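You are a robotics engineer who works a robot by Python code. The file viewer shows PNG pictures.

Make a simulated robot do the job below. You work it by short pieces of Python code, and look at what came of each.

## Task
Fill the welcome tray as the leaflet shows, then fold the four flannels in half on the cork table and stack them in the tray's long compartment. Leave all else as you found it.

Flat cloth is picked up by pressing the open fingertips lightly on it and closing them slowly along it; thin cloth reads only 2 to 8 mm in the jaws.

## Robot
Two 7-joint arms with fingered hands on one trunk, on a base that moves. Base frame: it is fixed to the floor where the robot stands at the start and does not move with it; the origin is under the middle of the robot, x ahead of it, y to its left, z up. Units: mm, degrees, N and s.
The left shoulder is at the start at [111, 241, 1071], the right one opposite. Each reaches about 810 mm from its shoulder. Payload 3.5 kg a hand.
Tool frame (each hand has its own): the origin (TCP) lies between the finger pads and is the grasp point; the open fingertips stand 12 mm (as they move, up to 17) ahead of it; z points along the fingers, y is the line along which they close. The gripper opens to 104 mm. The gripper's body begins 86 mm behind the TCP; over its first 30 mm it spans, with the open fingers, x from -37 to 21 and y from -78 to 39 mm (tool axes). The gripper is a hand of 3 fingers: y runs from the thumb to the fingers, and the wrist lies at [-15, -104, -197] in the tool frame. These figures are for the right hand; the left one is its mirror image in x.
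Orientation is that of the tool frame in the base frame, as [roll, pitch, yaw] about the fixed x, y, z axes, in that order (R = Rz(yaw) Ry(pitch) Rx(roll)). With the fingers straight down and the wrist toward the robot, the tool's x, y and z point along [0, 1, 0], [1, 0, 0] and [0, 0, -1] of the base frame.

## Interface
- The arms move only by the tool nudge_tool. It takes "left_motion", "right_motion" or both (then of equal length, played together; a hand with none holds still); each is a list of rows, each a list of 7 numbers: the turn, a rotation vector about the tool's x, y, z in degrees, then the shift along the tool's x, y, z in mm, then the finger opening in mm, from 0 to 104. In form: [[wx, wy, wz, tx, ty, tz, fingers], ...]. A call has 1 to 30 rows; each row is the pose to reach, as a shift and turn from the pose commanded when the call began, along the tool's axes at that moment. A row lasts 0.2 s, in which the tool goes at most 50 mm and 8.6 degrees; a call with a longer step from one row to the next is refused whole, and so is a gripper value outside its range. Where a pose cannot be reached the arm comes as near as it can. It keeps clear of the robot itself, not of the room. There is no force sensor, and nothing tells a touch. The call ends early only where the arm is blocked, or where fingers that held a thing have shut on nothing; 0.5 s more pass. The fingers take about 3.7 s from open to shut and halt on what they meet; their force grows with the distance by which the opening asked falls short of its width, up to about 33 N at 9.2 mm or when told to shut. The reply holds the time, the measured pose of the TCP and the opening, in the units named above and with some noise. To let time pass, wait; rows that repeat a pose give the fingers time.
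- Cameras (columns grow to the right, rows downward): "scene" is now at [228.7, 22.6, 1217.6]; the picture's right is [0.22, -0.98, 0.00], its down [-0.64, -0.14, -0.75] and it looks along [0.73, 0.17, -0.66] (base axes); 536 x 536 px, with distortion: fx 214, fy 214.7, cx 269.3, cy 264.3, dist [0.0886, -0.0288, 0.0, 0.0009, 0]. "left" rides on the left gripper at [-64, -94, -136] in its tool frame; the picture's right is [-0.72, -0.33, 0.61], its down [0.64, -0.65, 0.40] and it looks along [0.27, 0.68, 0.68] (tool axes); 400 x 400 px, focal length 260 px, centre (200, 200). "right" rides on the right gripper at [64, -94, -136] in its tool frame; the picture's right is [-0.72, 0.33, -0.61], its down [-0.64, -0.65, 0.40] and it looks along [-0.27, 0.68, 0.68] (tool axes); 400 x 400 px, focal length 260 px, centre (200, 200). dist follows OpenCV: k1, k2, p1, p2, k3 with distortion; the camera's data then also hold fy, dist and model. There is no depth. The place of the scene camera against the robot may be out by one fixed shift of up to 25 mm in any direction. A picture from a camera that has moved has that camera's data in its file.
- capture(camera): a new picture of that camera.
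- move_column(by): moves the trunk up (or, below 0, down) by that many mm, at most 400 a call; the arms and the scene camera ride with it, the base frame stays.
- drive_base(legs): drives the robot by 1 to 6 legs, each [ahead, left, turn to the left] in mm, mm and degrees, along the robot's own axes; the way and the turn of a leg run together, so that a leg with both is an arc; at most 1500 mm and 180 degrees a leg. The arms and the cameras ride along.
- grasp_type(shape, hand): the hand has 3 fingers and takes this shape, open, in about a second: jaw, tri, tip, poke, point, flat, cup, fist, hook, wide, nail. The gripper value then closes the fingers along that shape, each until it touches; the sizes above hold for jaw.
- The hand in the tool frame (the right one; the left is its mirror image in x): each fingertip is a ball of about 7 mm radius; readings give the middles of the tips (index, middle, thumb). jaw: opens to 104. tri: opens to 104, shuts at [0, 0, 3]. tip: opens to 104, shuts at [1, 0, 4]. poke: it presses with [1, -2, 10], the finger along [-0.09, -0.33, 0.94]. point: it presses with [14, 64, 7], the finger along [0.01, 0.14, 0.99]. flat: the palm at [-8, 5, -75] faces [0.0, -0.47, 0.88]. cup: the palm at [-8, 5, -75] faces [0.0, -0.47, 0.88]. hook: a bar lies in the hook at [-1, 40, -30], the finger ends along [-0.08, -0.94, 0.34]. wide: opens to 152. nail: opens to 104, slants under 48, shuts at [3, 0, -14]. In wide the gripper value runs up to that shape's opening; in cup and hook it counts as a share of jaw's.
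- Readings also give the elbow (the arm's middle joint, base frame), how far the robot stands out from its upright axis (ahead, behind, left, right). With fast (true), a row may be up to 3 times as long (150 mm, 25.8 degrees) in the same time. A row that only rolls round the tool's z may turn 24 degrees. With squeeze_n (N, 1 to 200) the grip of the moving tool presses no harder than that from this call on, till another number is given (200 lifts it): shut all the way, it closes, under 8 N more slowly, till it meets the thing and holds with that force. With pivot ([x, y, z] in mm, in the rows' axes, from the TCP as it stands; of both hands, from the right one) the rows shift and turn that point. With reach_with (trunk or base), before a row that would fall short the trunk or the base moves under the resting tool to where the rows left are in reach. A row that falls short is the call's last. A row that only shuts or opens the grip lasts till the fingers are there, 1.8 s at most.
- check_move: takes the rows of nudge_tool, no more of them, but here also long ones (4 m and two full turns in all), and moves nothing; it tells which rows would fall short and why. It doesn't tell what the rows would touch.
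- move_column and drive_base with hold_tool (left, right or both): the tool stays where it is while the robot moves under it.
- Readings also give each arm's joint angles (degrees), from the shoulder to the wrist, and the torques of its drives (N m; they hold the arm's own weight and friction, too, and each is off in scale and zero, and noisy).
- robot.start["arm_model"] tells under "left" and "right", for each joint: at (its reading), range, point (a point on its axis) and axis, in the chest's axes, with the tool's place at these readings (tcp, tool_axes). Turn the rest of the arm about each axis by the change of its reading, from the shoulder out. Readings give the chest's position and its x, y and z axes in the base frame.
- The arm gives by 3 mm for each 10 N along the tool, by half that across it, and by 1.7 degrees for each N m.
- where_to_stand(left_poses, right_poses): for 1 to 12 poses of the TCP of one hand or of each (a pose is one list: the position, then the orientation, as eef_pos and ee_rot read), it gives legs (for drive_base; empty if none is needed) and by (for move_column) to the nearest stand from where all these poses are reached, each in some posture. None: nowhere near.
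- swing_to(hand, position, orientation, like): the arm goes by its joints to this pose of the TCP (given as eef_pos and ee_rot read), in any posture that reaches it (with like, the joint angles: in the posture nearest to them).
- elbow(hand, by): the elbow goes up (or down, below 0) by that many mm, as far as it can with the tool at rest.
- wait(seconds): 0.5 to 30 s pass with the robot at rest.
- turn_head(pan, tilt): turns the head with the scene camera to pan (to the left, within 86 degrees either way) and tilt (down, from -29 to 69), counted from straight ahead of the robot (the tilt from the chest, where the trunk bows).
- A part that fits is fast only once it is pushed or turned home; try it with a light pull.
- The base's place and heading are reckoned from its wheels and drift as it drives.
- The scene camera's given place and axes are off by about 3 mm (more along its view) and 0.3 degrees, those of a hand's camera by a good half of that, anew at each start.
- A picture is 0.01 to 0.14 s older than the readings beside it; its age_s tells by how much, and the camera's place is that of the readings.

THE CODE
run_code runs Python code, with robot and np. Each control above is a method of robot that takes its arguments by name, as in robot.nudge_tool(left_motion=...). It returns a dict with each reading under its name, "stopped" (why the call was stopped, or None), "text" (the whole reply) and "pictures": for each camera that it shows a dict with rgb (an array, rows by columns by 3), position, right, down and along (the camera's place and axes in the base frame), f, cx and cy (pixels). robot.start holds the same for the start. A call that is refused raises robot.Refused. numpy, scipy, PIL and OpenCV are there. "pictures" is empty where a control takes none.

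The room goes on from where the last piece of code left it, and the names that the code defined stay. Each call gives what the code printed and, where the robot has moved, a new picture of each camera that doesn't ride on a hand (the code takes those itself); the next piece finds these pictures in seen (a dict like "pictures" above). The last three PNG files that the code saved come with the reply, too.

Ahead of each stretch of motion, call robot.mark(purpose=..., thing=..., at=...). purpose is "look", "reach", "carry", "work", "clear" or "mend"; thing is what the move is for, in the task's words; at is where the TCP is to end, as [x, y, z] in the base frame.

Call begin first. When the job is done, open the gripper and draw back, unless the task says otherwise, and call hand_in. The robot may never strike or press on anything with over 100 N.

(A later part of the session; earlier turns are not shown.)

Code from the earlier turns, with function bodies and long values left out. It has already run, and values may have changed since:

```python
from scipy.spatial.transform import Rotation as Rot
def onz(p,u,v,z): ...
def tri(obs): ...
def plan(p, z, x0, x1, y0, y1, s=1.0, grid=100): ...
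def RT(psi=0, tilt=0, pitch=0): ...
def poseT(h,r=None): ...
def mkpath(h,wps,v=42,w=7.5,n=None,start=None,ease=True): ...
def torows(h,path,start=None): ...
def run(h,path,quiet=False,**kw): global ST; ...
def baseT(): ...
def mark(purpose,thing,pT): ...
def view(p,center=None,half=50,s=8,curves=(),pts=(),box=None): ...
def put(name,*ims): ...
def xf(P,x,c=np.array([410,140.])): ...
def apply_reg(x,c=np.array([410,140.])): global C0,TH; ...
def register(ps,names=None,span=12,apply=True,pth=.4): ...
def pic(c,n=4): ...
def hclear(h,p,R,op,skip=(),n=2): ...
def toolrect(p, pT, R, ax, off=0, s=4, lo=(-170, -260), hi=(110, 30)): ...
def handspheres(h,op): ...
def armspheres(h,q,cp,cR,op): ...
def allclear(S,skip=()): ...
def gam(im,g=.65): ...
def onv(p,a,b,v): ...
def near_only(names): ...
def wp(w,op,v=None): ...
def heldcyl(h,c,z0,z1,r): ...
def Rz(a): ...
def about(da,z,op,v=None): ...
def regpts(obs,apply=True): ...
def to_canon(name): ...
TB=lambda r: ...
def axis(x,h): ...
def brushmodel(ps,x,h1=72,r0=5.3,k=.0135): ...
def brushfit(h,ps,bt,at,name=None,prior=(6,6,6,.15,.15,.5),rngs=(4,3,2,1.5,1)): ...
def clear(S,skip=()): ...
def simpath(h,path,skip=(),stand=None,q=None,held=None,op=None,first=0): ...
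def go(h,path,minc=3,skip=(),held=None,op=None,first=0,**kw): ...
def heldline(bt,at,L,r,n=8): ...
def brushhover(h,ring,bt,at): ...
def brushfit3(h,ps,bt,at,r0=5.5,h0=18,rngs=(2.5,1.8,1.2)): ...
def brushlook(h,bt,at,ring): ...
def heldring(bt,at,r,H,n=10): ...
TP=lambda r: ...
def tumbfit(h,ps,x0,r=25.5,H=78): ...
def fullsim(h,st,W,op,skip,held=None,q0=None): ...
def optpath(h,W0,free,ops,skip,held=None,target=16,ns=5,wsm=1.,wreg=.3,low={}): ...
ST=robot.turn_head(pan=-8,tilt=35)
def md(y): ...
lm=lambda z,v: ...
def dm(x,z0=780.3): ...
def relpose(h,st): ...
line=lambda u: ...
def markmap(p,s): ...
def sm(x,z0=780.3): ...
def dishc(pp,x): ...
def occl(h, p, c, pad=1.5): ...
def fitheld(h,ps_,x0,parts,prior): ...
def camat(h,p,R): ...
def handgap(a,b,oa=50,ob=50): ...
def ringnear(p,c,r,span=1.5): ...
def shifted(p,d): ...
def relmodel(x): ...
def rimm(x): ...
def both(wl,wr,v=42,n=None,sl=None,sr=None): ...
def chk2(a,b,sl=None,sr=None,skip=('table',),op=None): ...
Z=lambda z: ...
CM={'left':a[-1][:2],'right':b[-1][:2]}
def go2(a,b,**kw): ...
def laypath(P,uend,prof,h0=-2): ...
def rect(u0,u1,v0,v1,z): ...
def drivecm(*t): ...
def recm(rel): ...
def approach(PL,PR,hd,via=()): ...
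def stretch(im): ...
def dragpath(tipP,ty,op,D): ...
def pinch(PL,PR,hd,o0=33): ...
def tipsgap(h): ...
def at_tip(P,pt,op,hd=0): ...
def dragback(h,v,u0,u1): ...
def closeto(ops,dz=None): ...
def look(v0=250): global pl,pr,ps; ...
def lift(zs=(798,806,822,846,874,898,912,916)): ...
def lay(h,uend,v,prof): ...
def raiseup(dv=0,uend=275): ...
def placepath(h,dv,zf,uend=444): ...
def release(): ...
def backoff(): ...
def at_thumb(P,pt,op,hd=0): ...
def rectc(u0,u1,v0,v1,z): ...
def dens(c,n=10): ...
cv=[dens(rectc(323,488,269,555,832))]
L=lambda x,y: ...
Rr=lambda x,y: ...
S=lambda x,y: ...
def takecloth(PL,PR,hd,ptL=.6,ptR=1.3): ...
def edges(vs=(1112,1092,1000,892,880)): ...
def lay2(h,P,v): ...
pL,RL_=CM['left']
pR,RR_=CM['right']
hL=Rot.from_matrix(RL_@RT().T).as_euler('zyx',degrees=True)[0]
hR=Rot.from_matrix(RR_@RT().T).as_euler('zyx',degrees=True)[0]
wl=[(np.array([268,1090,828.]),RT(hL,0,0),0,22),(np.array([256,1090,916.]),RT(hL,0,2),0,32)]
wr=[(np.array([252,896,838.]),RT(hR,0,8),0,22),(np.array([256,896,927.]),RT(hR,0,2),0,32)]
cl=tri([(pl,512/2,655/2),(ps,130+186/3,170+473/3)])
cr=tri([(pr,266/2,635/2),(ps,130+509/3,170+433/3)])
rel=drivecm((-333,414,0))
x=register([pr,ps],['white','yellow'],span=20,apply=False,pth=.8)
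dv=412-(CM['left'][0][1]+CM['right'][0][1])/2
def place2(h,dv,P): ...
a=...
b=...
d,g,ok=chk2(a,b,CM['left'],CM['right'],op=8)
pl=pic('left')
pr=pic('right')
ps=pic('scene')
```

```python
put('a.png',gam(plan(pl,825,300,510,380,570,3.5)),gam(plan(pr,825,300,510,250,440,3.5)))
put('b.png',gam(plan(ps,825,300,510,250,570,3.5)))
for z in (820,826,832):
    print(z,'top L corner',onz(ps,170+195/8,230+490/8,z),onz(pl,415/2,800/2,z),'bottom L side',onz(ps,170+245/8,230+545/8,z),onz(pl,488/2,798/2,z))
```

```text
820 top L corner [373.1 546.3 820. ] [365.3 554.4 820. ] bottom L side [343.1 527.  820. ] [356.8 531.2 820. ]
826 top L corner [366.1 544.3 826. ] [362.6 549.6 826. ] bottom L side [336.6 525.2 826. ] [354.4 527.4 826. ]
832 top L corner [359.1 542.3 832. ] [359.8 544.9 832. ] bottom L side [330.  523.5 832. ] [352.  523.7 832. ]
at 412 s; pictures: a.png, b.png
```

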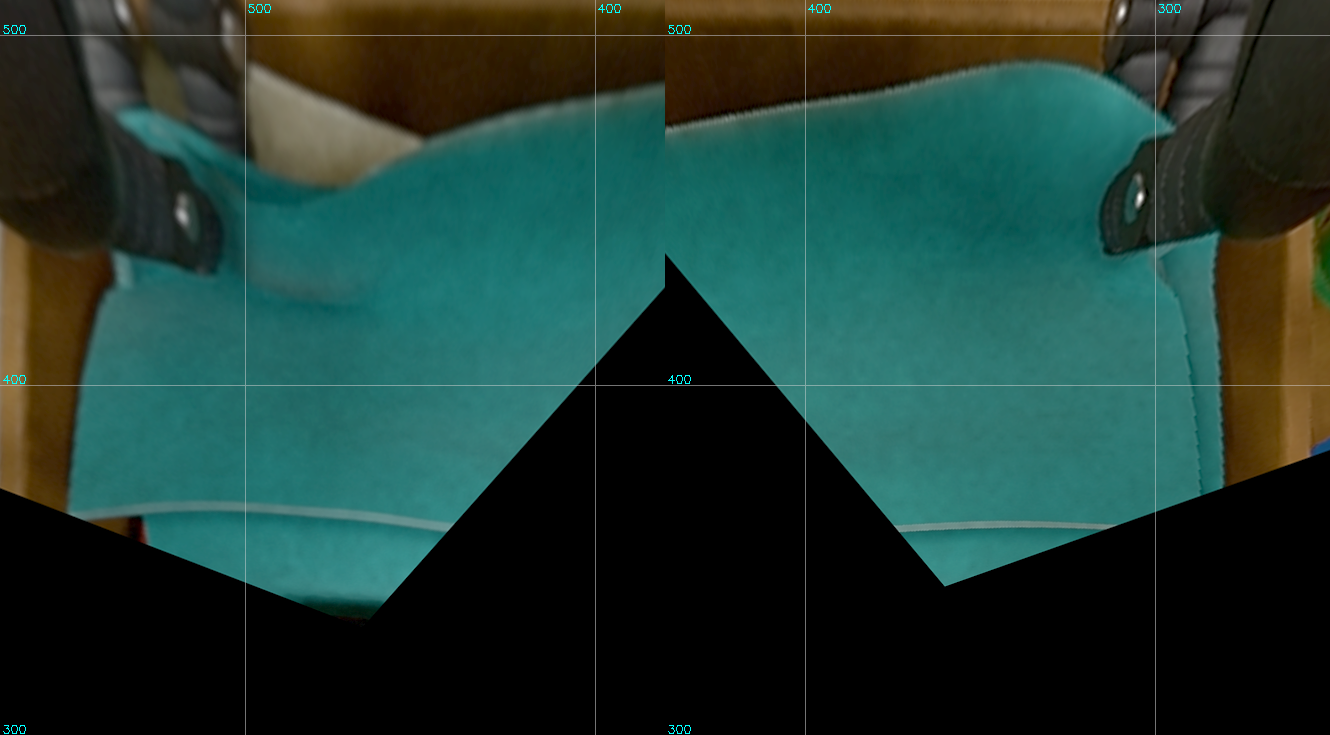

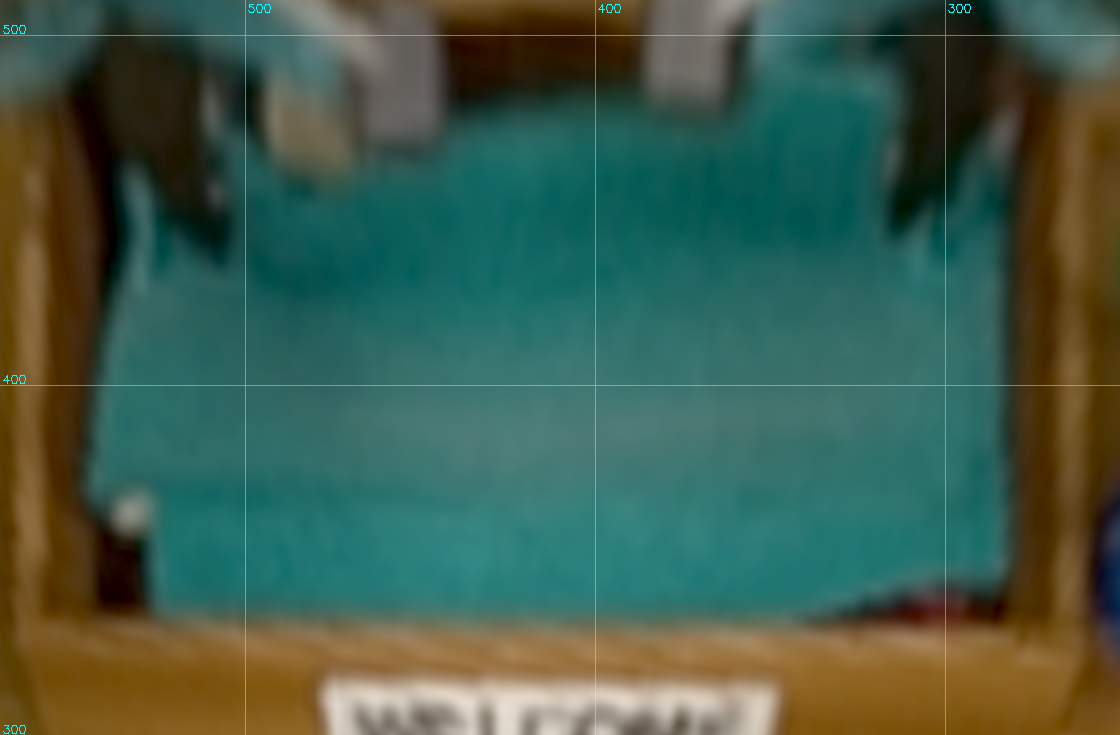

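```python
mark('clear','teal flannel',(425,315,890))
(pL,RL_),(pR,RR_)=CM['left'],CM['right']
go2([(pL+[0,0,1],RL_,26)],[(pR+[0,0,1],RR_,26)])
prof=((0,10,15,30),(-4,30,14,36),(-14,46,13,42))
a=[(pL+[du,0,dz],RT(0,0,pt),o) for du,dz,pt,o in prof];b=[(pR+[du,0,dz],RT(1,0,pt),o) for du,dz,pt,o in prof]
d,g,ok=chk2(a,b,CM['left'],CM['right']);assert ok and d>3
go2(a,b)
pl=pic('left');pr=pic('right');ps=pic('scene')
put('a.png',gam(view(pl,box=(100,100,400,400),s=2.66,curves=cv)),gam(view(pr,box=(0,100,300,400),s=2.66,curves=cv)))
put('b.png',gam(view(ps,box=(170,230,320,330),s=8,curves=cv)))
put('c.png',gam(plan(pl,826,300,510,380,570,3.5)),gam(plan(pr,826,300,510,250,440,3.5)))
```

```text
t 412.3 left stopped None T [431.3 508.6 848.1] open 23.2 q [93.5, 16.6, -83.2, 64.8, 35.3, -57.0, 61.4] chest [-241.4  420.9 1081.3] ('err', array([ 0.3, -0.1,  0.1]), np.float64(0.11))
t 412.3 right stopped None T [440.1 313.2 846.9] open 23.6 q [99.7, 14.8, -95.4, 60.1, 42.4, -50.9, 65.9] chest [-241.4  420.9 1081.3] ('err', array([ 0.1, -2. ,  0.9]), np.float64(0.47))
 sim left rows 3 ikerr 0.0 margin 39 q [ 97.  18. -80.  70.  39. -65.  59.] [('wback', 35, (0, 0)), ('wleft', 35, (0, 9)), ('tfloor', 48, (0, 18)), ('leaflet', 48, (0, 33))]
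 sim right rows 3 ikerr 0.0 margin 38 q [101.  17. -88.  65.  46. -58.  58.] [('wback', 27, (0, 9)), ('wright', 34, (0, 9)), ('tfloor', 46, (0, 18)), ('trayblock', 53, (0, 9))]
 gap 26 every row is in reach
t 413.6 left stopped None T [417.3 508.9 892.2] open 40.2 q [98.3, 18.2, -82.3, 69.9, 40.4, -64.4, 60.4] chest [-241.1  421.  1080.7] ('err', array([ 0.3,  0.2, -0.8]), np.float64(0.42))
t 413.6 right stopped None T [425.8 313.6 891.2] open 40.5 q [104.1, 17.7, -92.8, 66.2, 48.1, -56.3, 61.2] chest [-241.1  421.  1080.7] ('err', array([-0.2, -1.6,  0.2]), np.float64(0.63))
box (100, 100, 400, 400) s 2.66
box (0, 100, 300, 400) s 2.66
box (170, 230, 320, 330) s 8
at 414 s; pictures: scene, a.png, b.png, c.png
```

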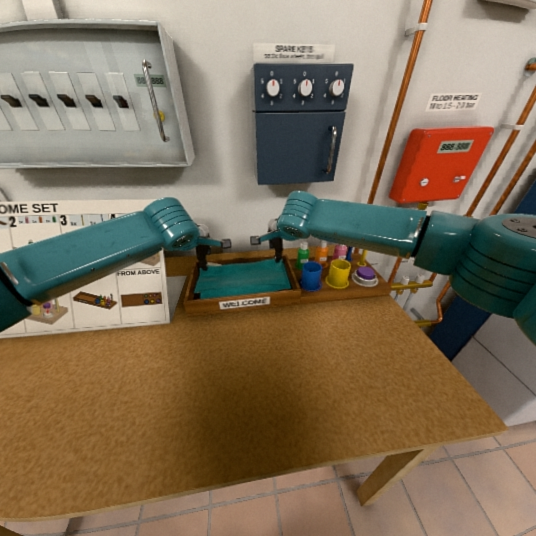

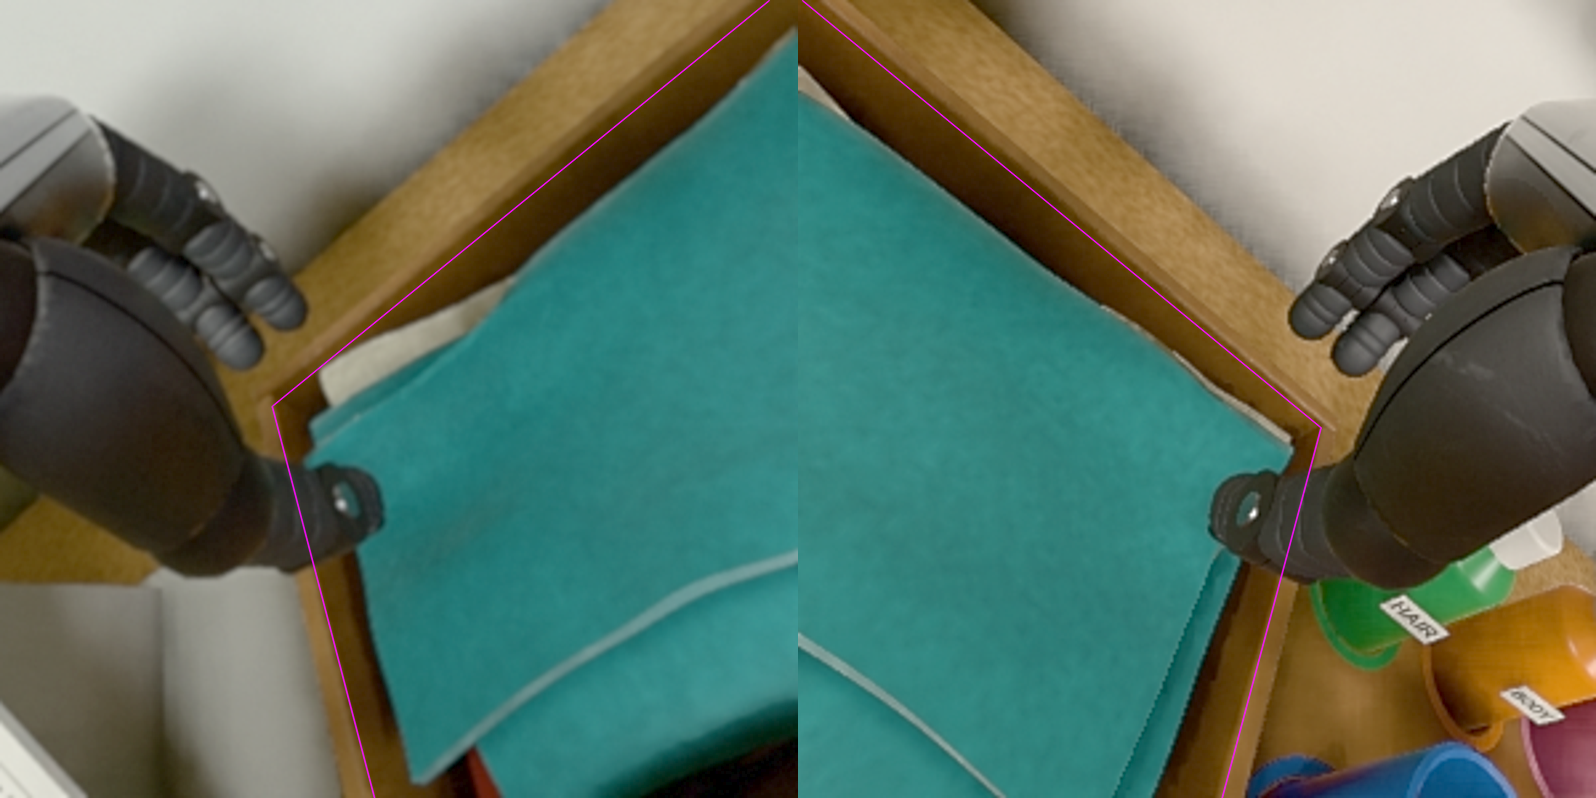

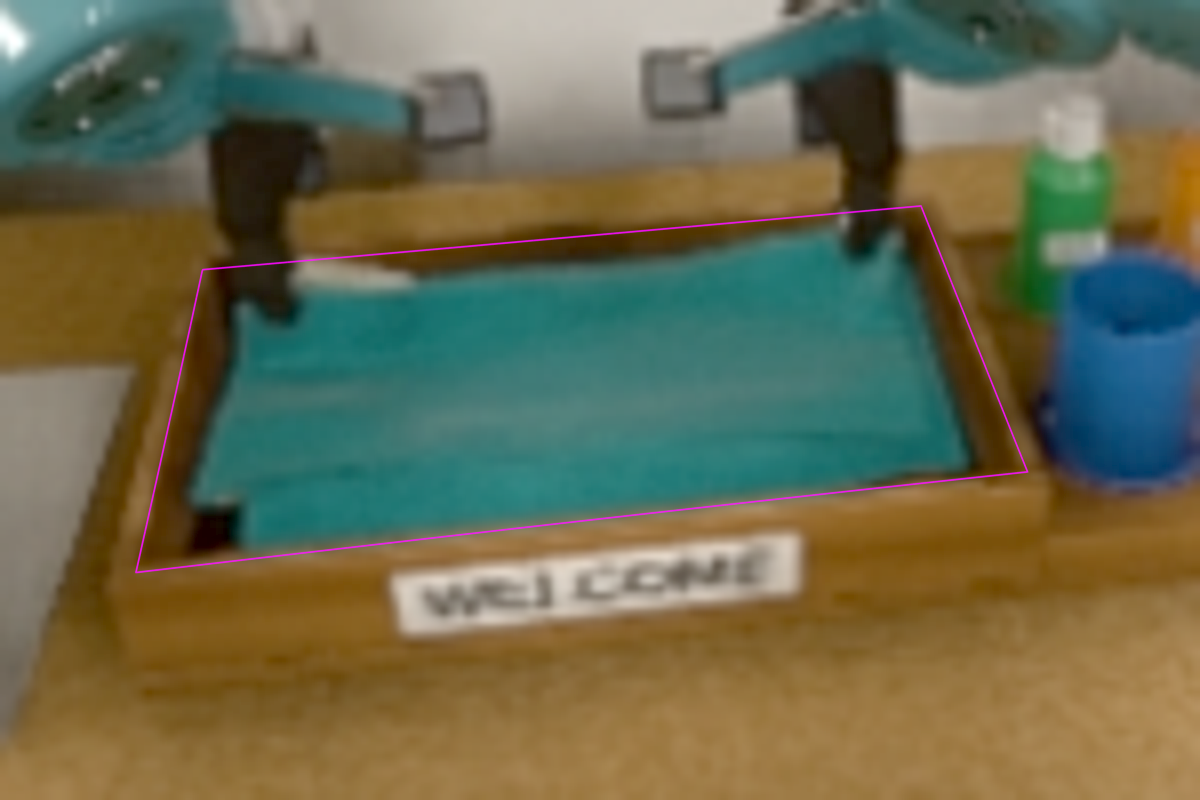

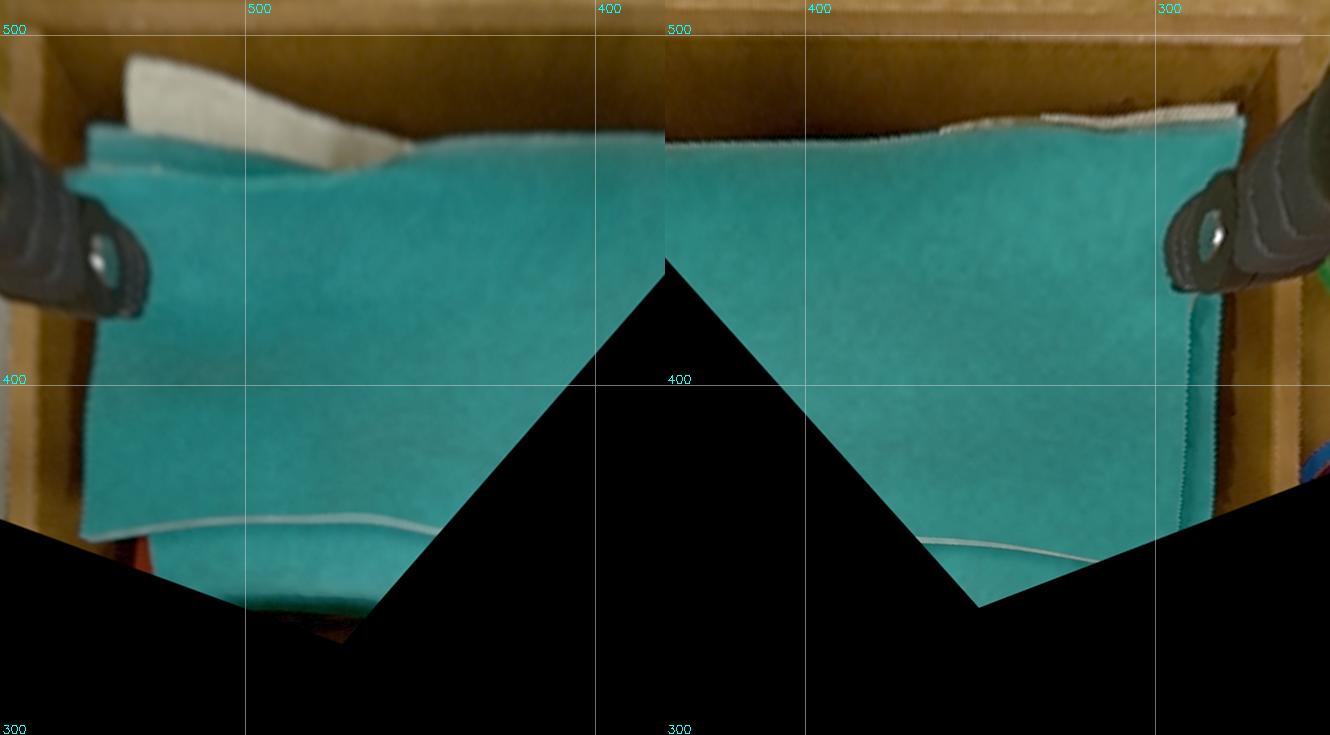

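```python
mark('mend','teal flannel',(392,511,835))
PT,OPt=24,48
a=mkpath('left',[at_thumb([388,522,850],PT-2,OPt)+(22,),at_thumb([386,524,833],PT,OPt)+(12,)],start=CM['left'])
a+=[at_thumb([386,524,z],PT,OPt) for z in (826,822.5)]
full=a+[at_thumb([386-20*k,524-13*k,821],PT,OPt) for k in (.3,.6,1)]
d=simpath('left',full,skip=('table',));print(min(handgap(x,CM['right']) for x in full))
t=robot.check_move(left_motion=torows('left',full,CM['left']))['text'];assert 'every row is in reach' in t,t
assert d>3
run('left',a,start=CM['left']);CM['left']=a[-1][:2];print(ST['left_fingertips'],ST['stopped'])
p,R=poseT('left');print((np.array(ST['left_fingertips'])@R.T+p).round(1).tolist())
pl=pic('left');pr=pic('right');ps=pic('scene')
put('a.png',gam(view(pl,box=(100,100,400,400),s=2.66,curves=cv)),gam(view(ps,box=(170,230,320,330),s=6,curves=cv)))
```

```text
sim left rows 10 ikerr 0.0 margin 43 q [ 84.  24. -79.  85.  14. -64.  74.] [('wleft', 16, (6, 9)), ('wfront', 17, (9, 21)), ('tfloor', 20, (7, 18)), ('leaflet', 35, (6, 32))]
33.67369160173767
t 415.5 left stopped None T [412.7 524.3 839.4] open 46.8 q [90.2, 24.2, -86.3, 79.7, 19.4, -58.8, 76.2] chest [-241.2  421.  1080. ] ('err', array([-0.4,  0.3,  1.7]), np.float64(0.36))
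[[-6.3, 30.8, 3.9], [10.8, 31.5, 4.2], [-0.2, -30.5, 3.1]] None
[[442.5, 518.0, 848.2], [443.3, 535.1, 848.3], [386.1, 524.1, 824.3]]
box (100, 100, 400, 400) s 2.66
box (170, 230, 320, 330) s 6
at 416 s; pictures: scene, a.png
```

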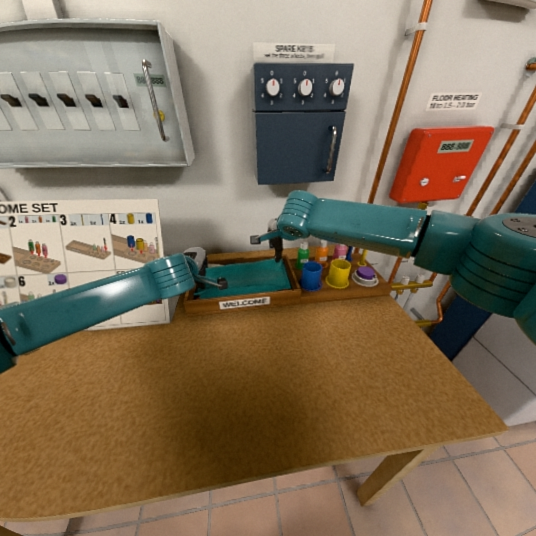

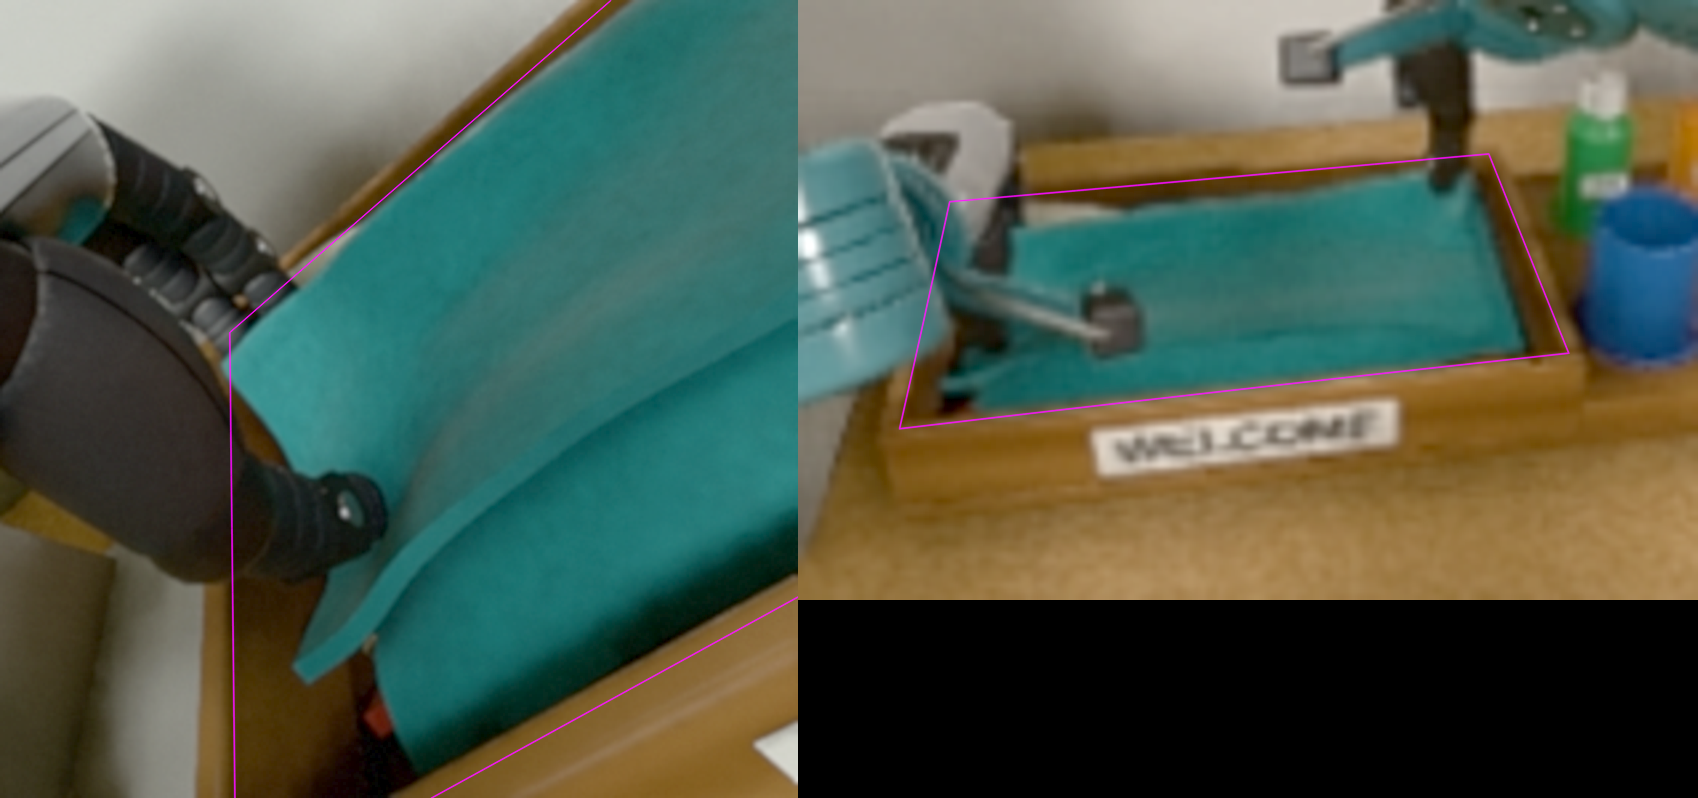

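```python
a=[at_thumb([386-21*k,524-12*k,823],PT,OPt) for k in (.2,.5,.8,1)]
run('left',a,start=CM['left']);CM['left']=a[-1][:2];print(ST['left_fingertips'],ST['stopped'])
p,R=poseT('left');print((np.array(ST['left_fingertips'])@R.T+p).round(1).tolist())
pl=pic('left');pr=pic('right');ps=pic('scene')
put('a.png',gam(view(pl,box=(100,100,400,400),s=2.66,curves=cv)),gam(view(ps,box=(170,230,320,330),s=6,curves=cv)))
put('c.png',gam(plan(pl,820,300,510,380,570,3.5)),gam(plan(pr,826,300,510,250,440,3.5)))
```

```text
t 416.8 left stopped None T [392.8 513.3 839.3] open 47.4 q [89.3, 24.7, -86.0, 85.2, 17.5, -63.3, 78.2] chest [-241.   421.  1079.9] ('err', array([0.6, 1.3, 1.1]), np.float64(0.28))
[[-6.3, 30.8, 3.9], [10.8, 31.5, 4.2], [-0.2, -30.5, 3.1]] None
[[422.6, 507.0, 848.1], [423.3, 524.1, 848.2], [366.1, 513.1, 824.2]]
box (100, 100, 400, 400) s 2.66
box (170, 230, 320, 330) s 6
at 417 s; pictures: scene, a.png, c.png
```

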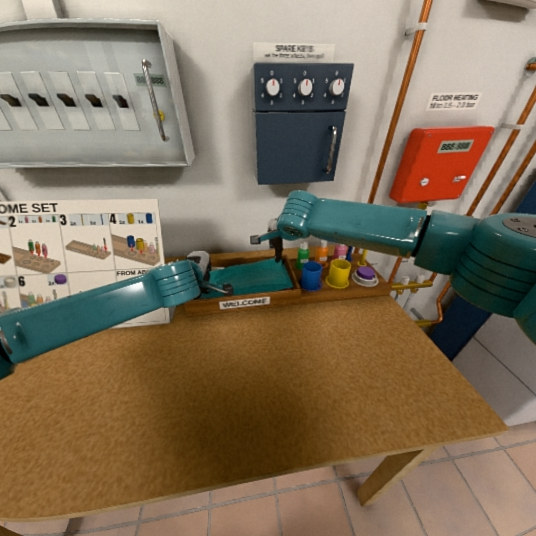

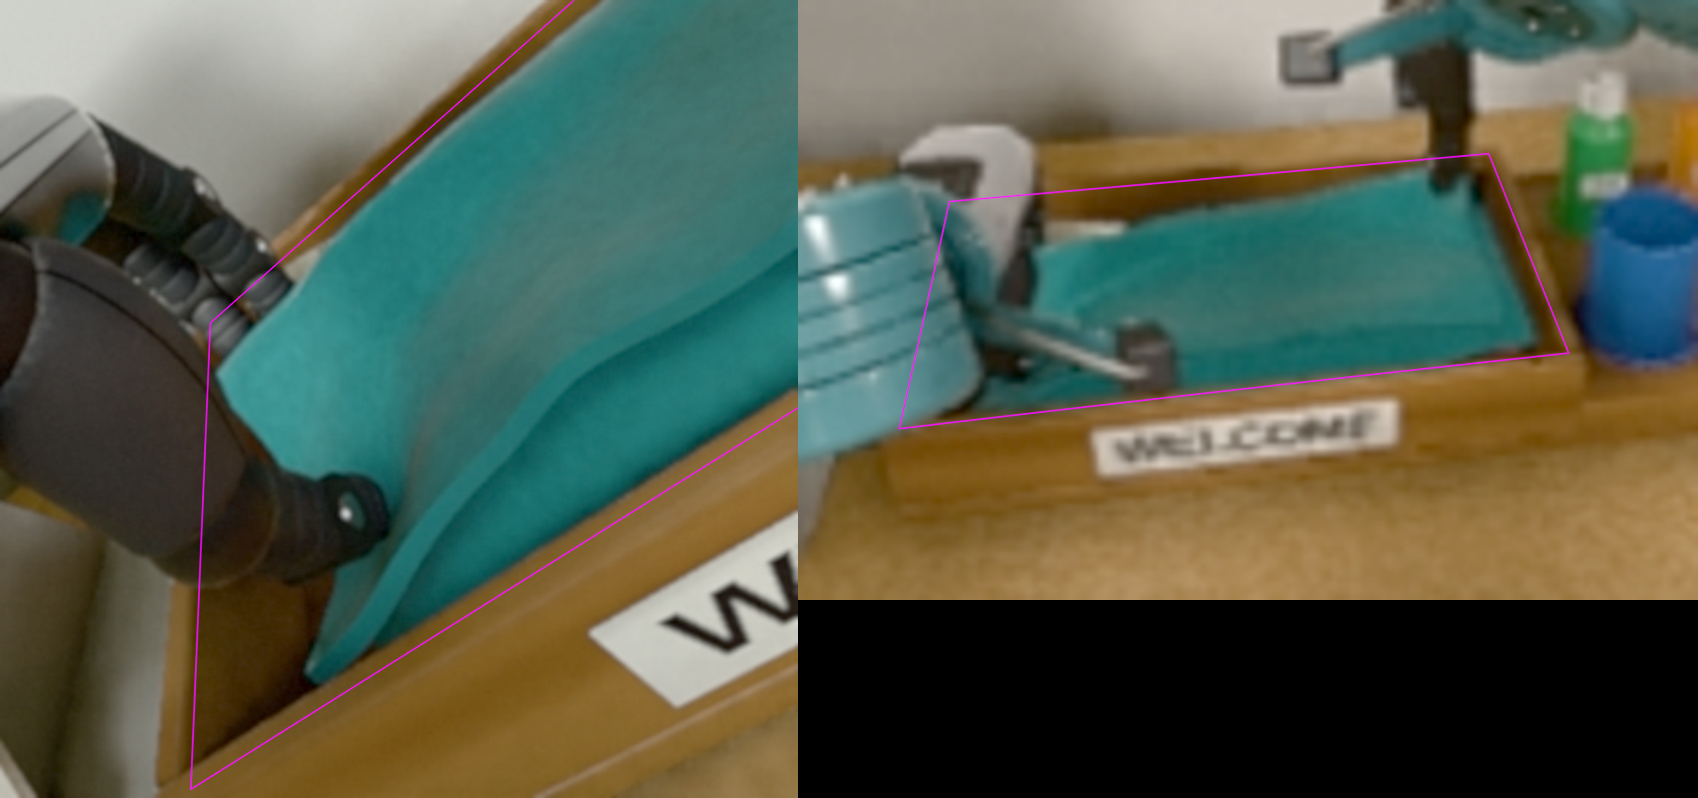

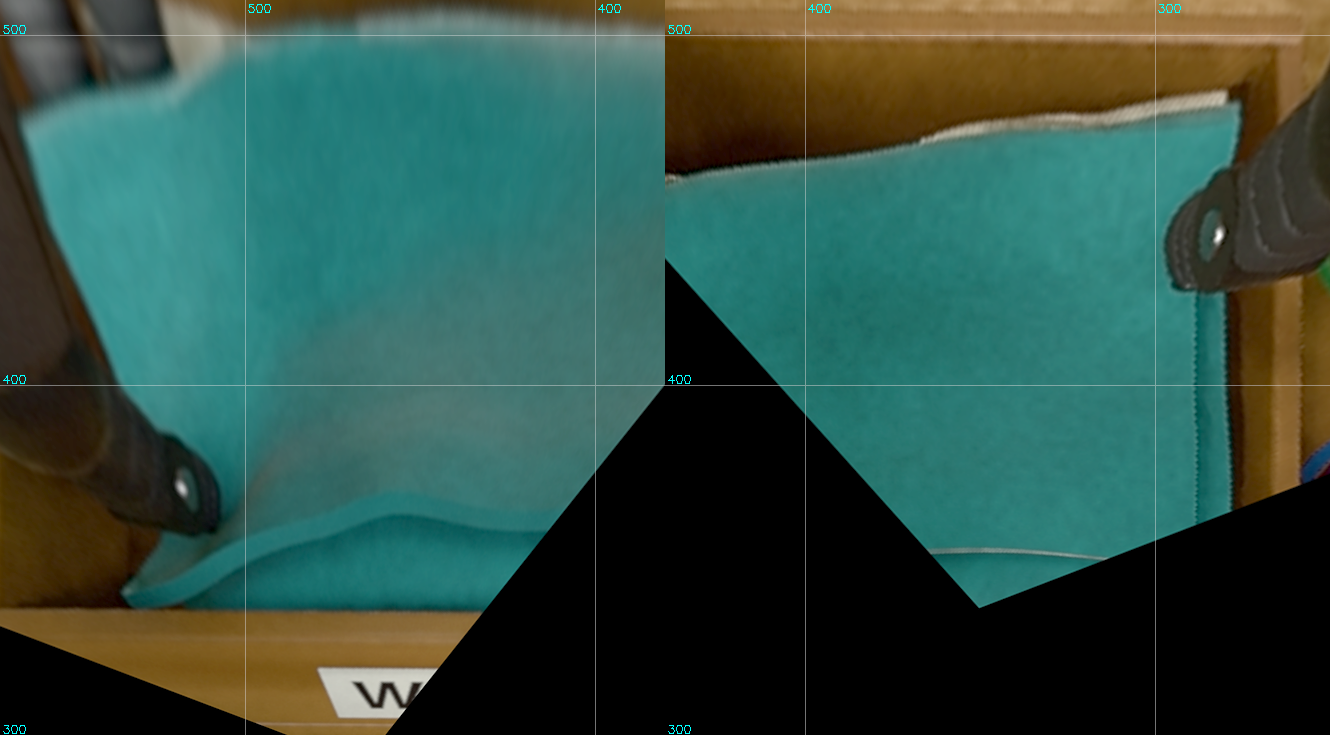

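```python
mark('mend','teal flannel',(405,518,880))
a=[at_thumb([365+24*k,512+11*k,823],PT,OPt) for k in (.2,.5,.8,1)]
a+=[at_thumb([389,523,824],PT,OPt),at_thumb([390,523,832],PT,OPt),at_thumb([389,521,848],PT-4,OPt),at_thumb([382,517,866],PT-10,OPt),at_thumb([374,514,876],PT-16,OPt)]
d=simpath('left',a,skip=('table',));print(min(handgap(x,CM['right']) for x in a));assert d>3
t=robot.check_move(left_motion=torows('left',a,CM['left']))['text'];assert 'every row is in reach' in t,t
run('left',a,start=CM['left']);CM['left']=a[-1][:2];print(ST['left_fingertips'],ST['stopped'])
pl=pic('left');pr=pic('right');ps=pic('scene')
put('a.png',gam(view(pl,box=(100,100,400,400),s=2.66,curves=cv)),gam(view(ps,box=(170,230,320,330),s=6,curves=cv)))
put('c.png',gam(plan(pl,826,300,510,380,570,3.5)),gam(plan(pr,826,300,510,250,440,3.5)))
```

```text
sim left rows 9 ikerr 0.0 margin 41 q [ 95.  18. -76.  70.  42. -69.  55.] [('wleft', 17, (3, 9)), ('wfront', 21, (0, 21)), ('tfloor', 22, (0, 18)), ('leaflet', 36, (3, 32))]
31.809165233313607
t 419.1 left stopped None T [404.1 514.5 882.3] open 45.0 q [98.5, 18.7, -82.1, 69.4, 46.0, -66.5, 57.4] chest [-241.2  421.1 1080.7] ('err', array([-0.2,  0.5, -0.8]), np.float64(0.23))
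[[-6.3, 30.8, 3.9], [10.8, 31.5, 4.2], [-0.2, -30.5, 3.1]] None
box (100, 100, 400, 400) s 2.66
box (170, 230, 320, 330) s 6
at 419 s; pictures: scene, a.png, c.png
```

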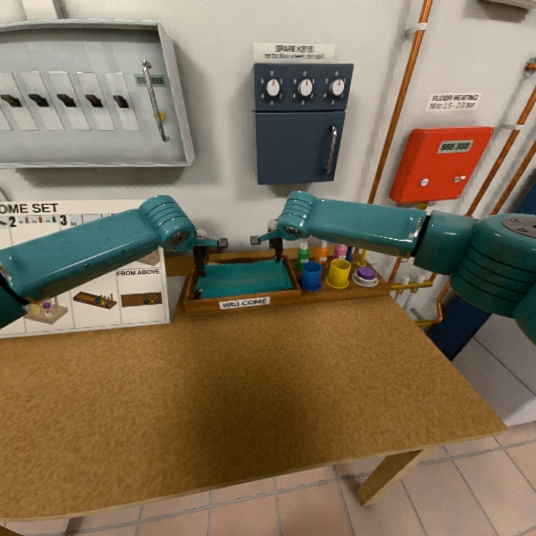

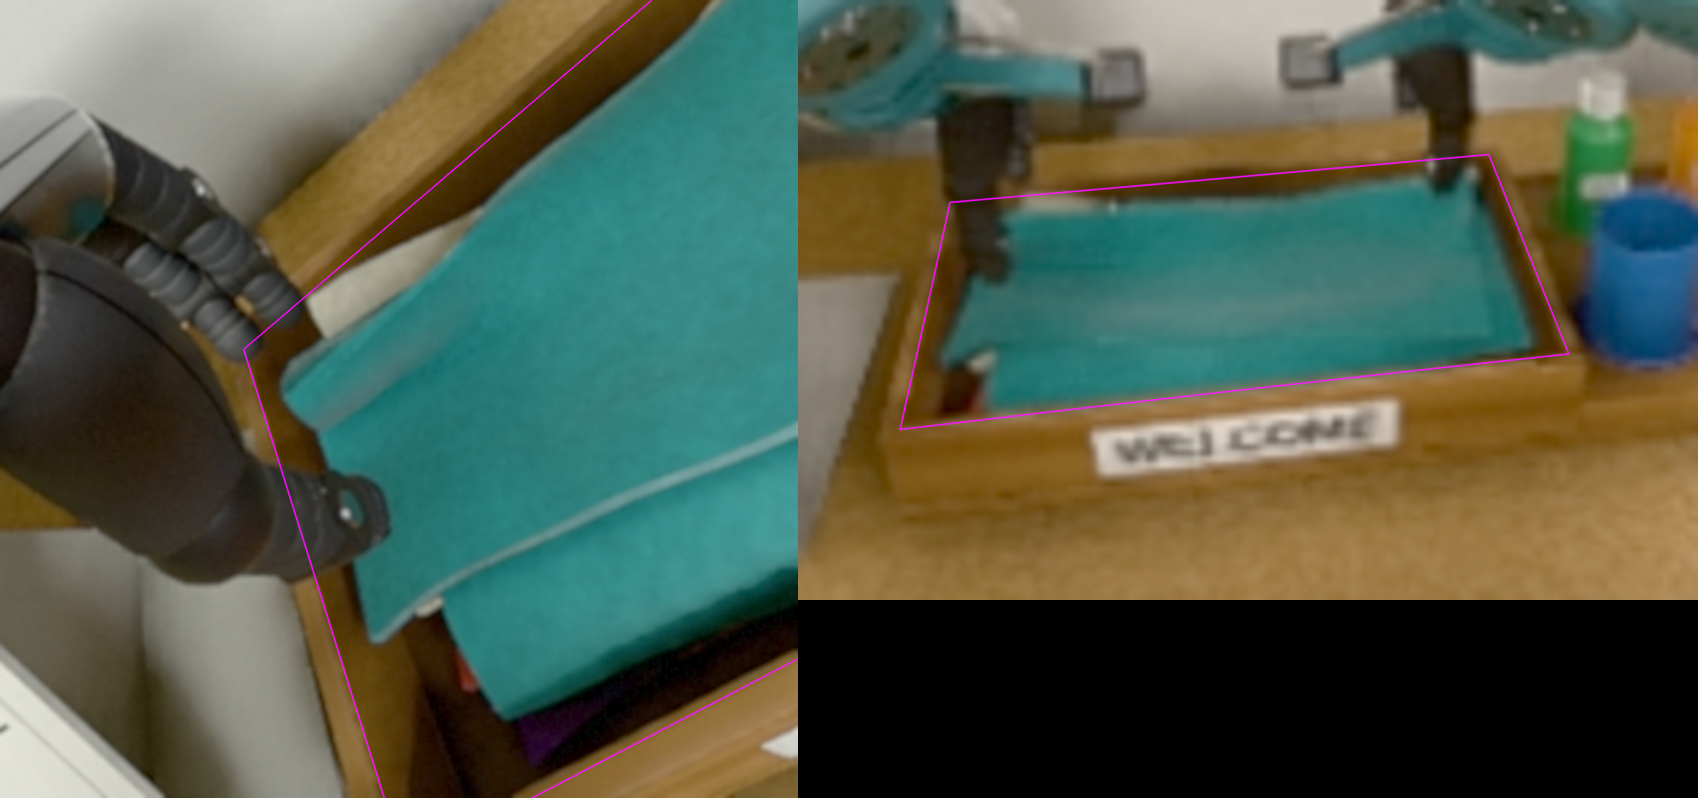

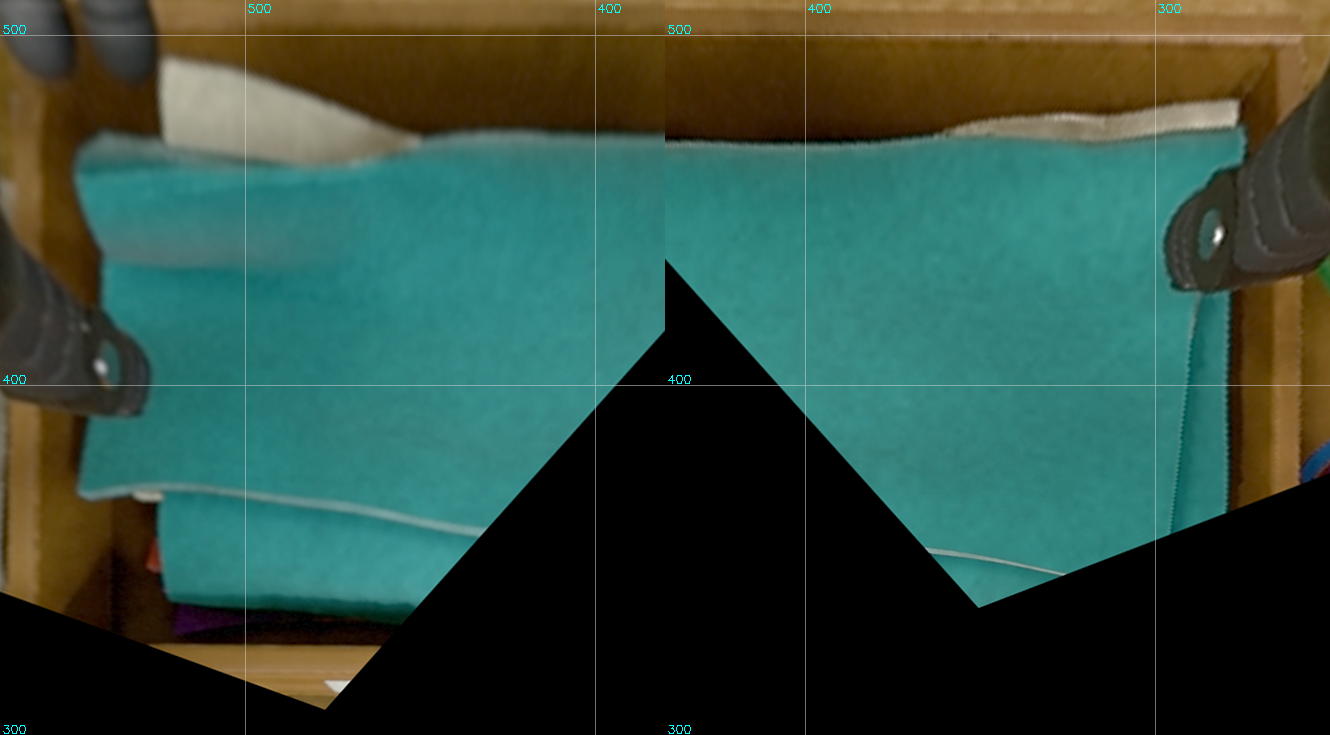

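```python
mark('mend','teal flannel',(345,496,840))
OPt=46;PN=-16
def tipP(u,v,z): return at_tip([u,v-2.5,z],PN,OPt)
a=mkpath('left',[tipP(404,511,862)+(20,),tipP(398,510,840)+(12,)],start=CM['left'])
a+=[tipP(398,510,831),tipP(398,510,827.5),tipP(395,508.3,827.5),tipP(388,504.5,827.5)]
full=a+[tipP(380,500,827.5),tipP(370,494,827.5)]
d=simpath('left',full,skip=('table',));print(min(handgap(x,CM['right']) for x in full))
t=robot.check_move(left_motion=torows('left',full,CM['left']))['text'];assert 'every row is in reach' in t,t
assert d>2
run('left',a,start=CM['left']);CM['left']=a[-1][:2];print(ST['left_fingertips'],ST['stopped'])
p,R=poseT('left');print((np.array(ST['left_fingertips'])@R.T+p).round(1).tolist())
pl=pic('left');pr=pic('right');ps=pic('scene')
put('a.png',gam(view(pl,box=(100,100,400,400),s=2.66,curves=cv)),gam(view(ps,box=(170,230,320,330),s=6,curves=cv)))
put('c.png',gam(plan(pl,826,300,510,380,570,3.5)),gam(plan(pr,826,300,510,250,440,3.5)))
```

```text
sim left rows 13 ikerr 0.0 margin 28 q [ 99.  11. -83.  57.  67. -77.  47.] [('wfront', 4, (11, 18)), ('wleft', 27, (8, 10)), ('tfloor', 28, (8, 0)), ('leaflet', 48, (0, 31))]
9.460733018218583
t 421.8 left stopped None T [360.8 502.8 840.9] open 46.2 q [97.5, 8.4, -77.3, 48.7, 63.3, -78.1, 40.8] chest [-241.4  421.  1080.7] ('err', array([0.5, 0.8, 1.3]), np.float64(0.28))
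[[-6.0, 30.2, 4.0], [11.4, 29.2, 4.0], [-0.2, -30.5, 3.1]] None
[[388.7, 496.9, 828.8], [387.8, 514.3, 829.1], [330.6, 502.6, 846.2]]
box (100, 100, 400, 400) s 2.66
box (170, 230, 320, 330) s 6
at 422 s; pictures: scene, a.png, c.png
```

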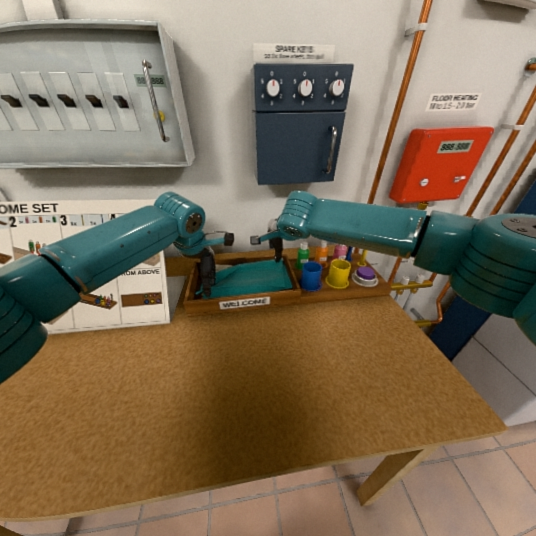

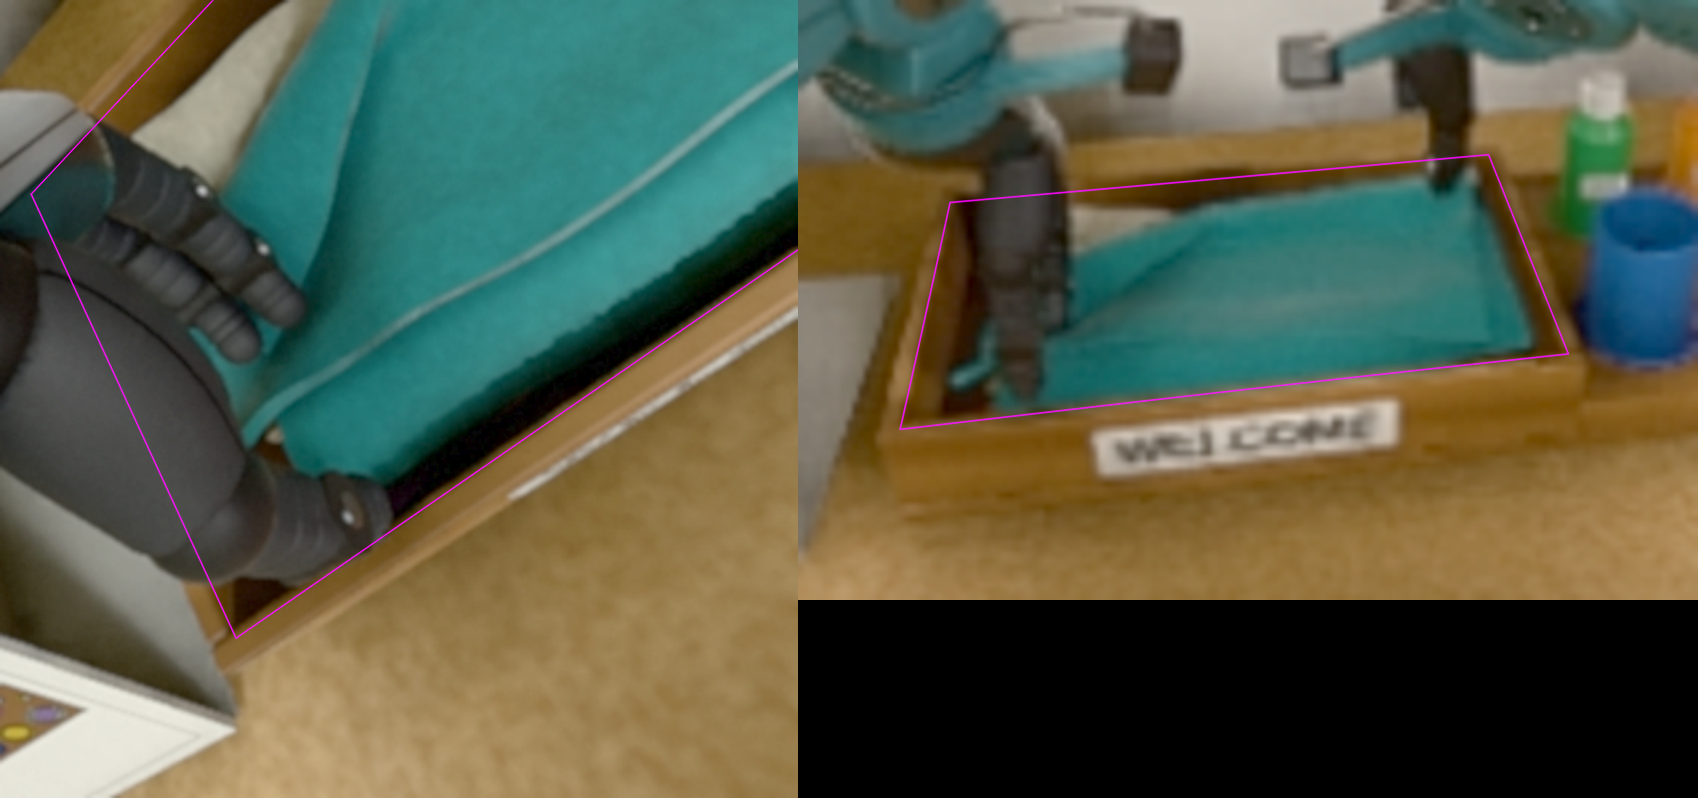

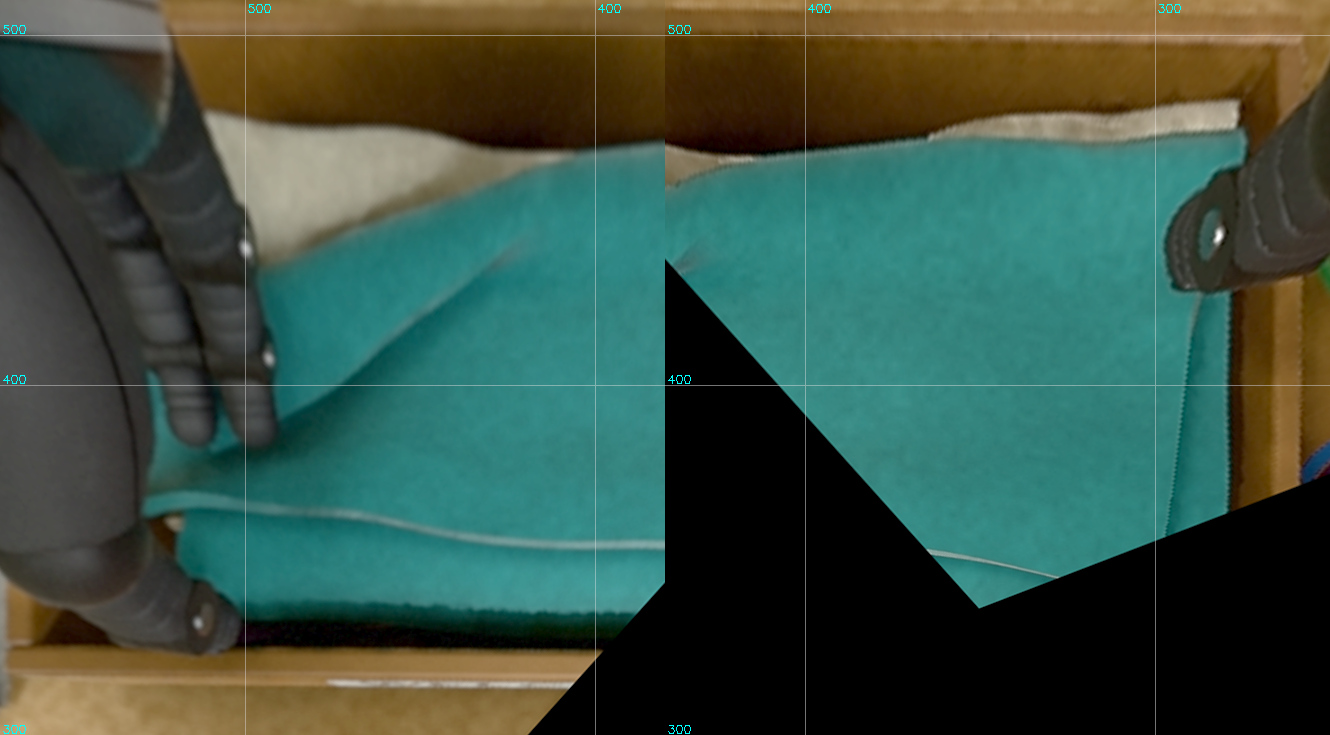

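```python
mark('mend','teal flannel',(400,515,885))
a=[tipP(*q) for q in ((392,506,828.5),(401,510,829),(412,514,830),(423,517,832),(433,520,835),(440,521,840),(443,521,852),(441,519,868))]
a+=[at_tip([434,514,882],-12,OPt)]
d=simpath('left',a,skip=('table',));print(min(handgap(x,CM['right']) for x in a))
t=robot.check_move(left_motion=torows('left',a,CM['left']))['text'];print(t[:600]);assert 'every row is in reach' in t,t
assert d>2
run('left',a,start=CM['left']);CM['left']=a[-1][:2];print(ST['left_fingertips'],ST['stopped'])
p,R=poseT('left');print((np.array(ST['left_fingertips'])@R.T+p).round(1).tolist())
pl=pic('left');pr=pic('right');ps=pic('scene')
put('a.png',gam(view(pl,box=(100,100,400,400),s=2.66,curves=cv)),gam(view(ps,box=(170,230,320,330),s=6,curves=cv)))
put('c.png',gam(plan(pl,826,300,510,380,570,3.5)),gam(plan(pr,826,300,510,250,440,3.5)))
```

```text
sim left rows 9 ikerr 20.8 margin 4 q [105.  -1. -78.  25.  68. -73.  27.] [('wfront', 9, (0, 18)), ('wleft', 18, (5, 9)), ('tfloor', 28, (0, 0)), ('wback', 30, (5, 3))]
21.88406914057498
left hand would fall short: row 5, 6, 7, 8 (row 5: the arm is stretched; short by 12.0 mm and 0.0 degrees; another posture of the arm reaches the last pose; with reach_with the robot looks for a place from which the rows are in reach)
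left fingertips at the last pose, as now bent (base frame): [[848.0, 508.0, 882.0], [847.0, 525.0, 882.0], [788.0, 510.0, 896.0]]
Traceback (most recent call last):
  File "code216", line 5, in <module>
    t=robot.check_move(left_motion=torows('left',a,CM['left']))['text'];print(t[:600]);assert 'every row is in reach' in t,t
                                                                                              ^^^^^^^^^^^^^^^^^^^^^^^^^^^^
AssertionError: left hand would fall short: row 5, 6, 7, 8 (row 5: the arm is stretched; short by 12.0 mm and 0.0 degrees; another posture of the arm reaches the last pose; with reach_with the robot looks for a place from which the rows are in reach)
left fingertips at the last pose, as now bent (base frame): [[848.0, 508.0, 882.0], [847.0, 525.0, 882.0], [788.0, 510.0, 896.0]]
at 422 s; pictures: scene
```

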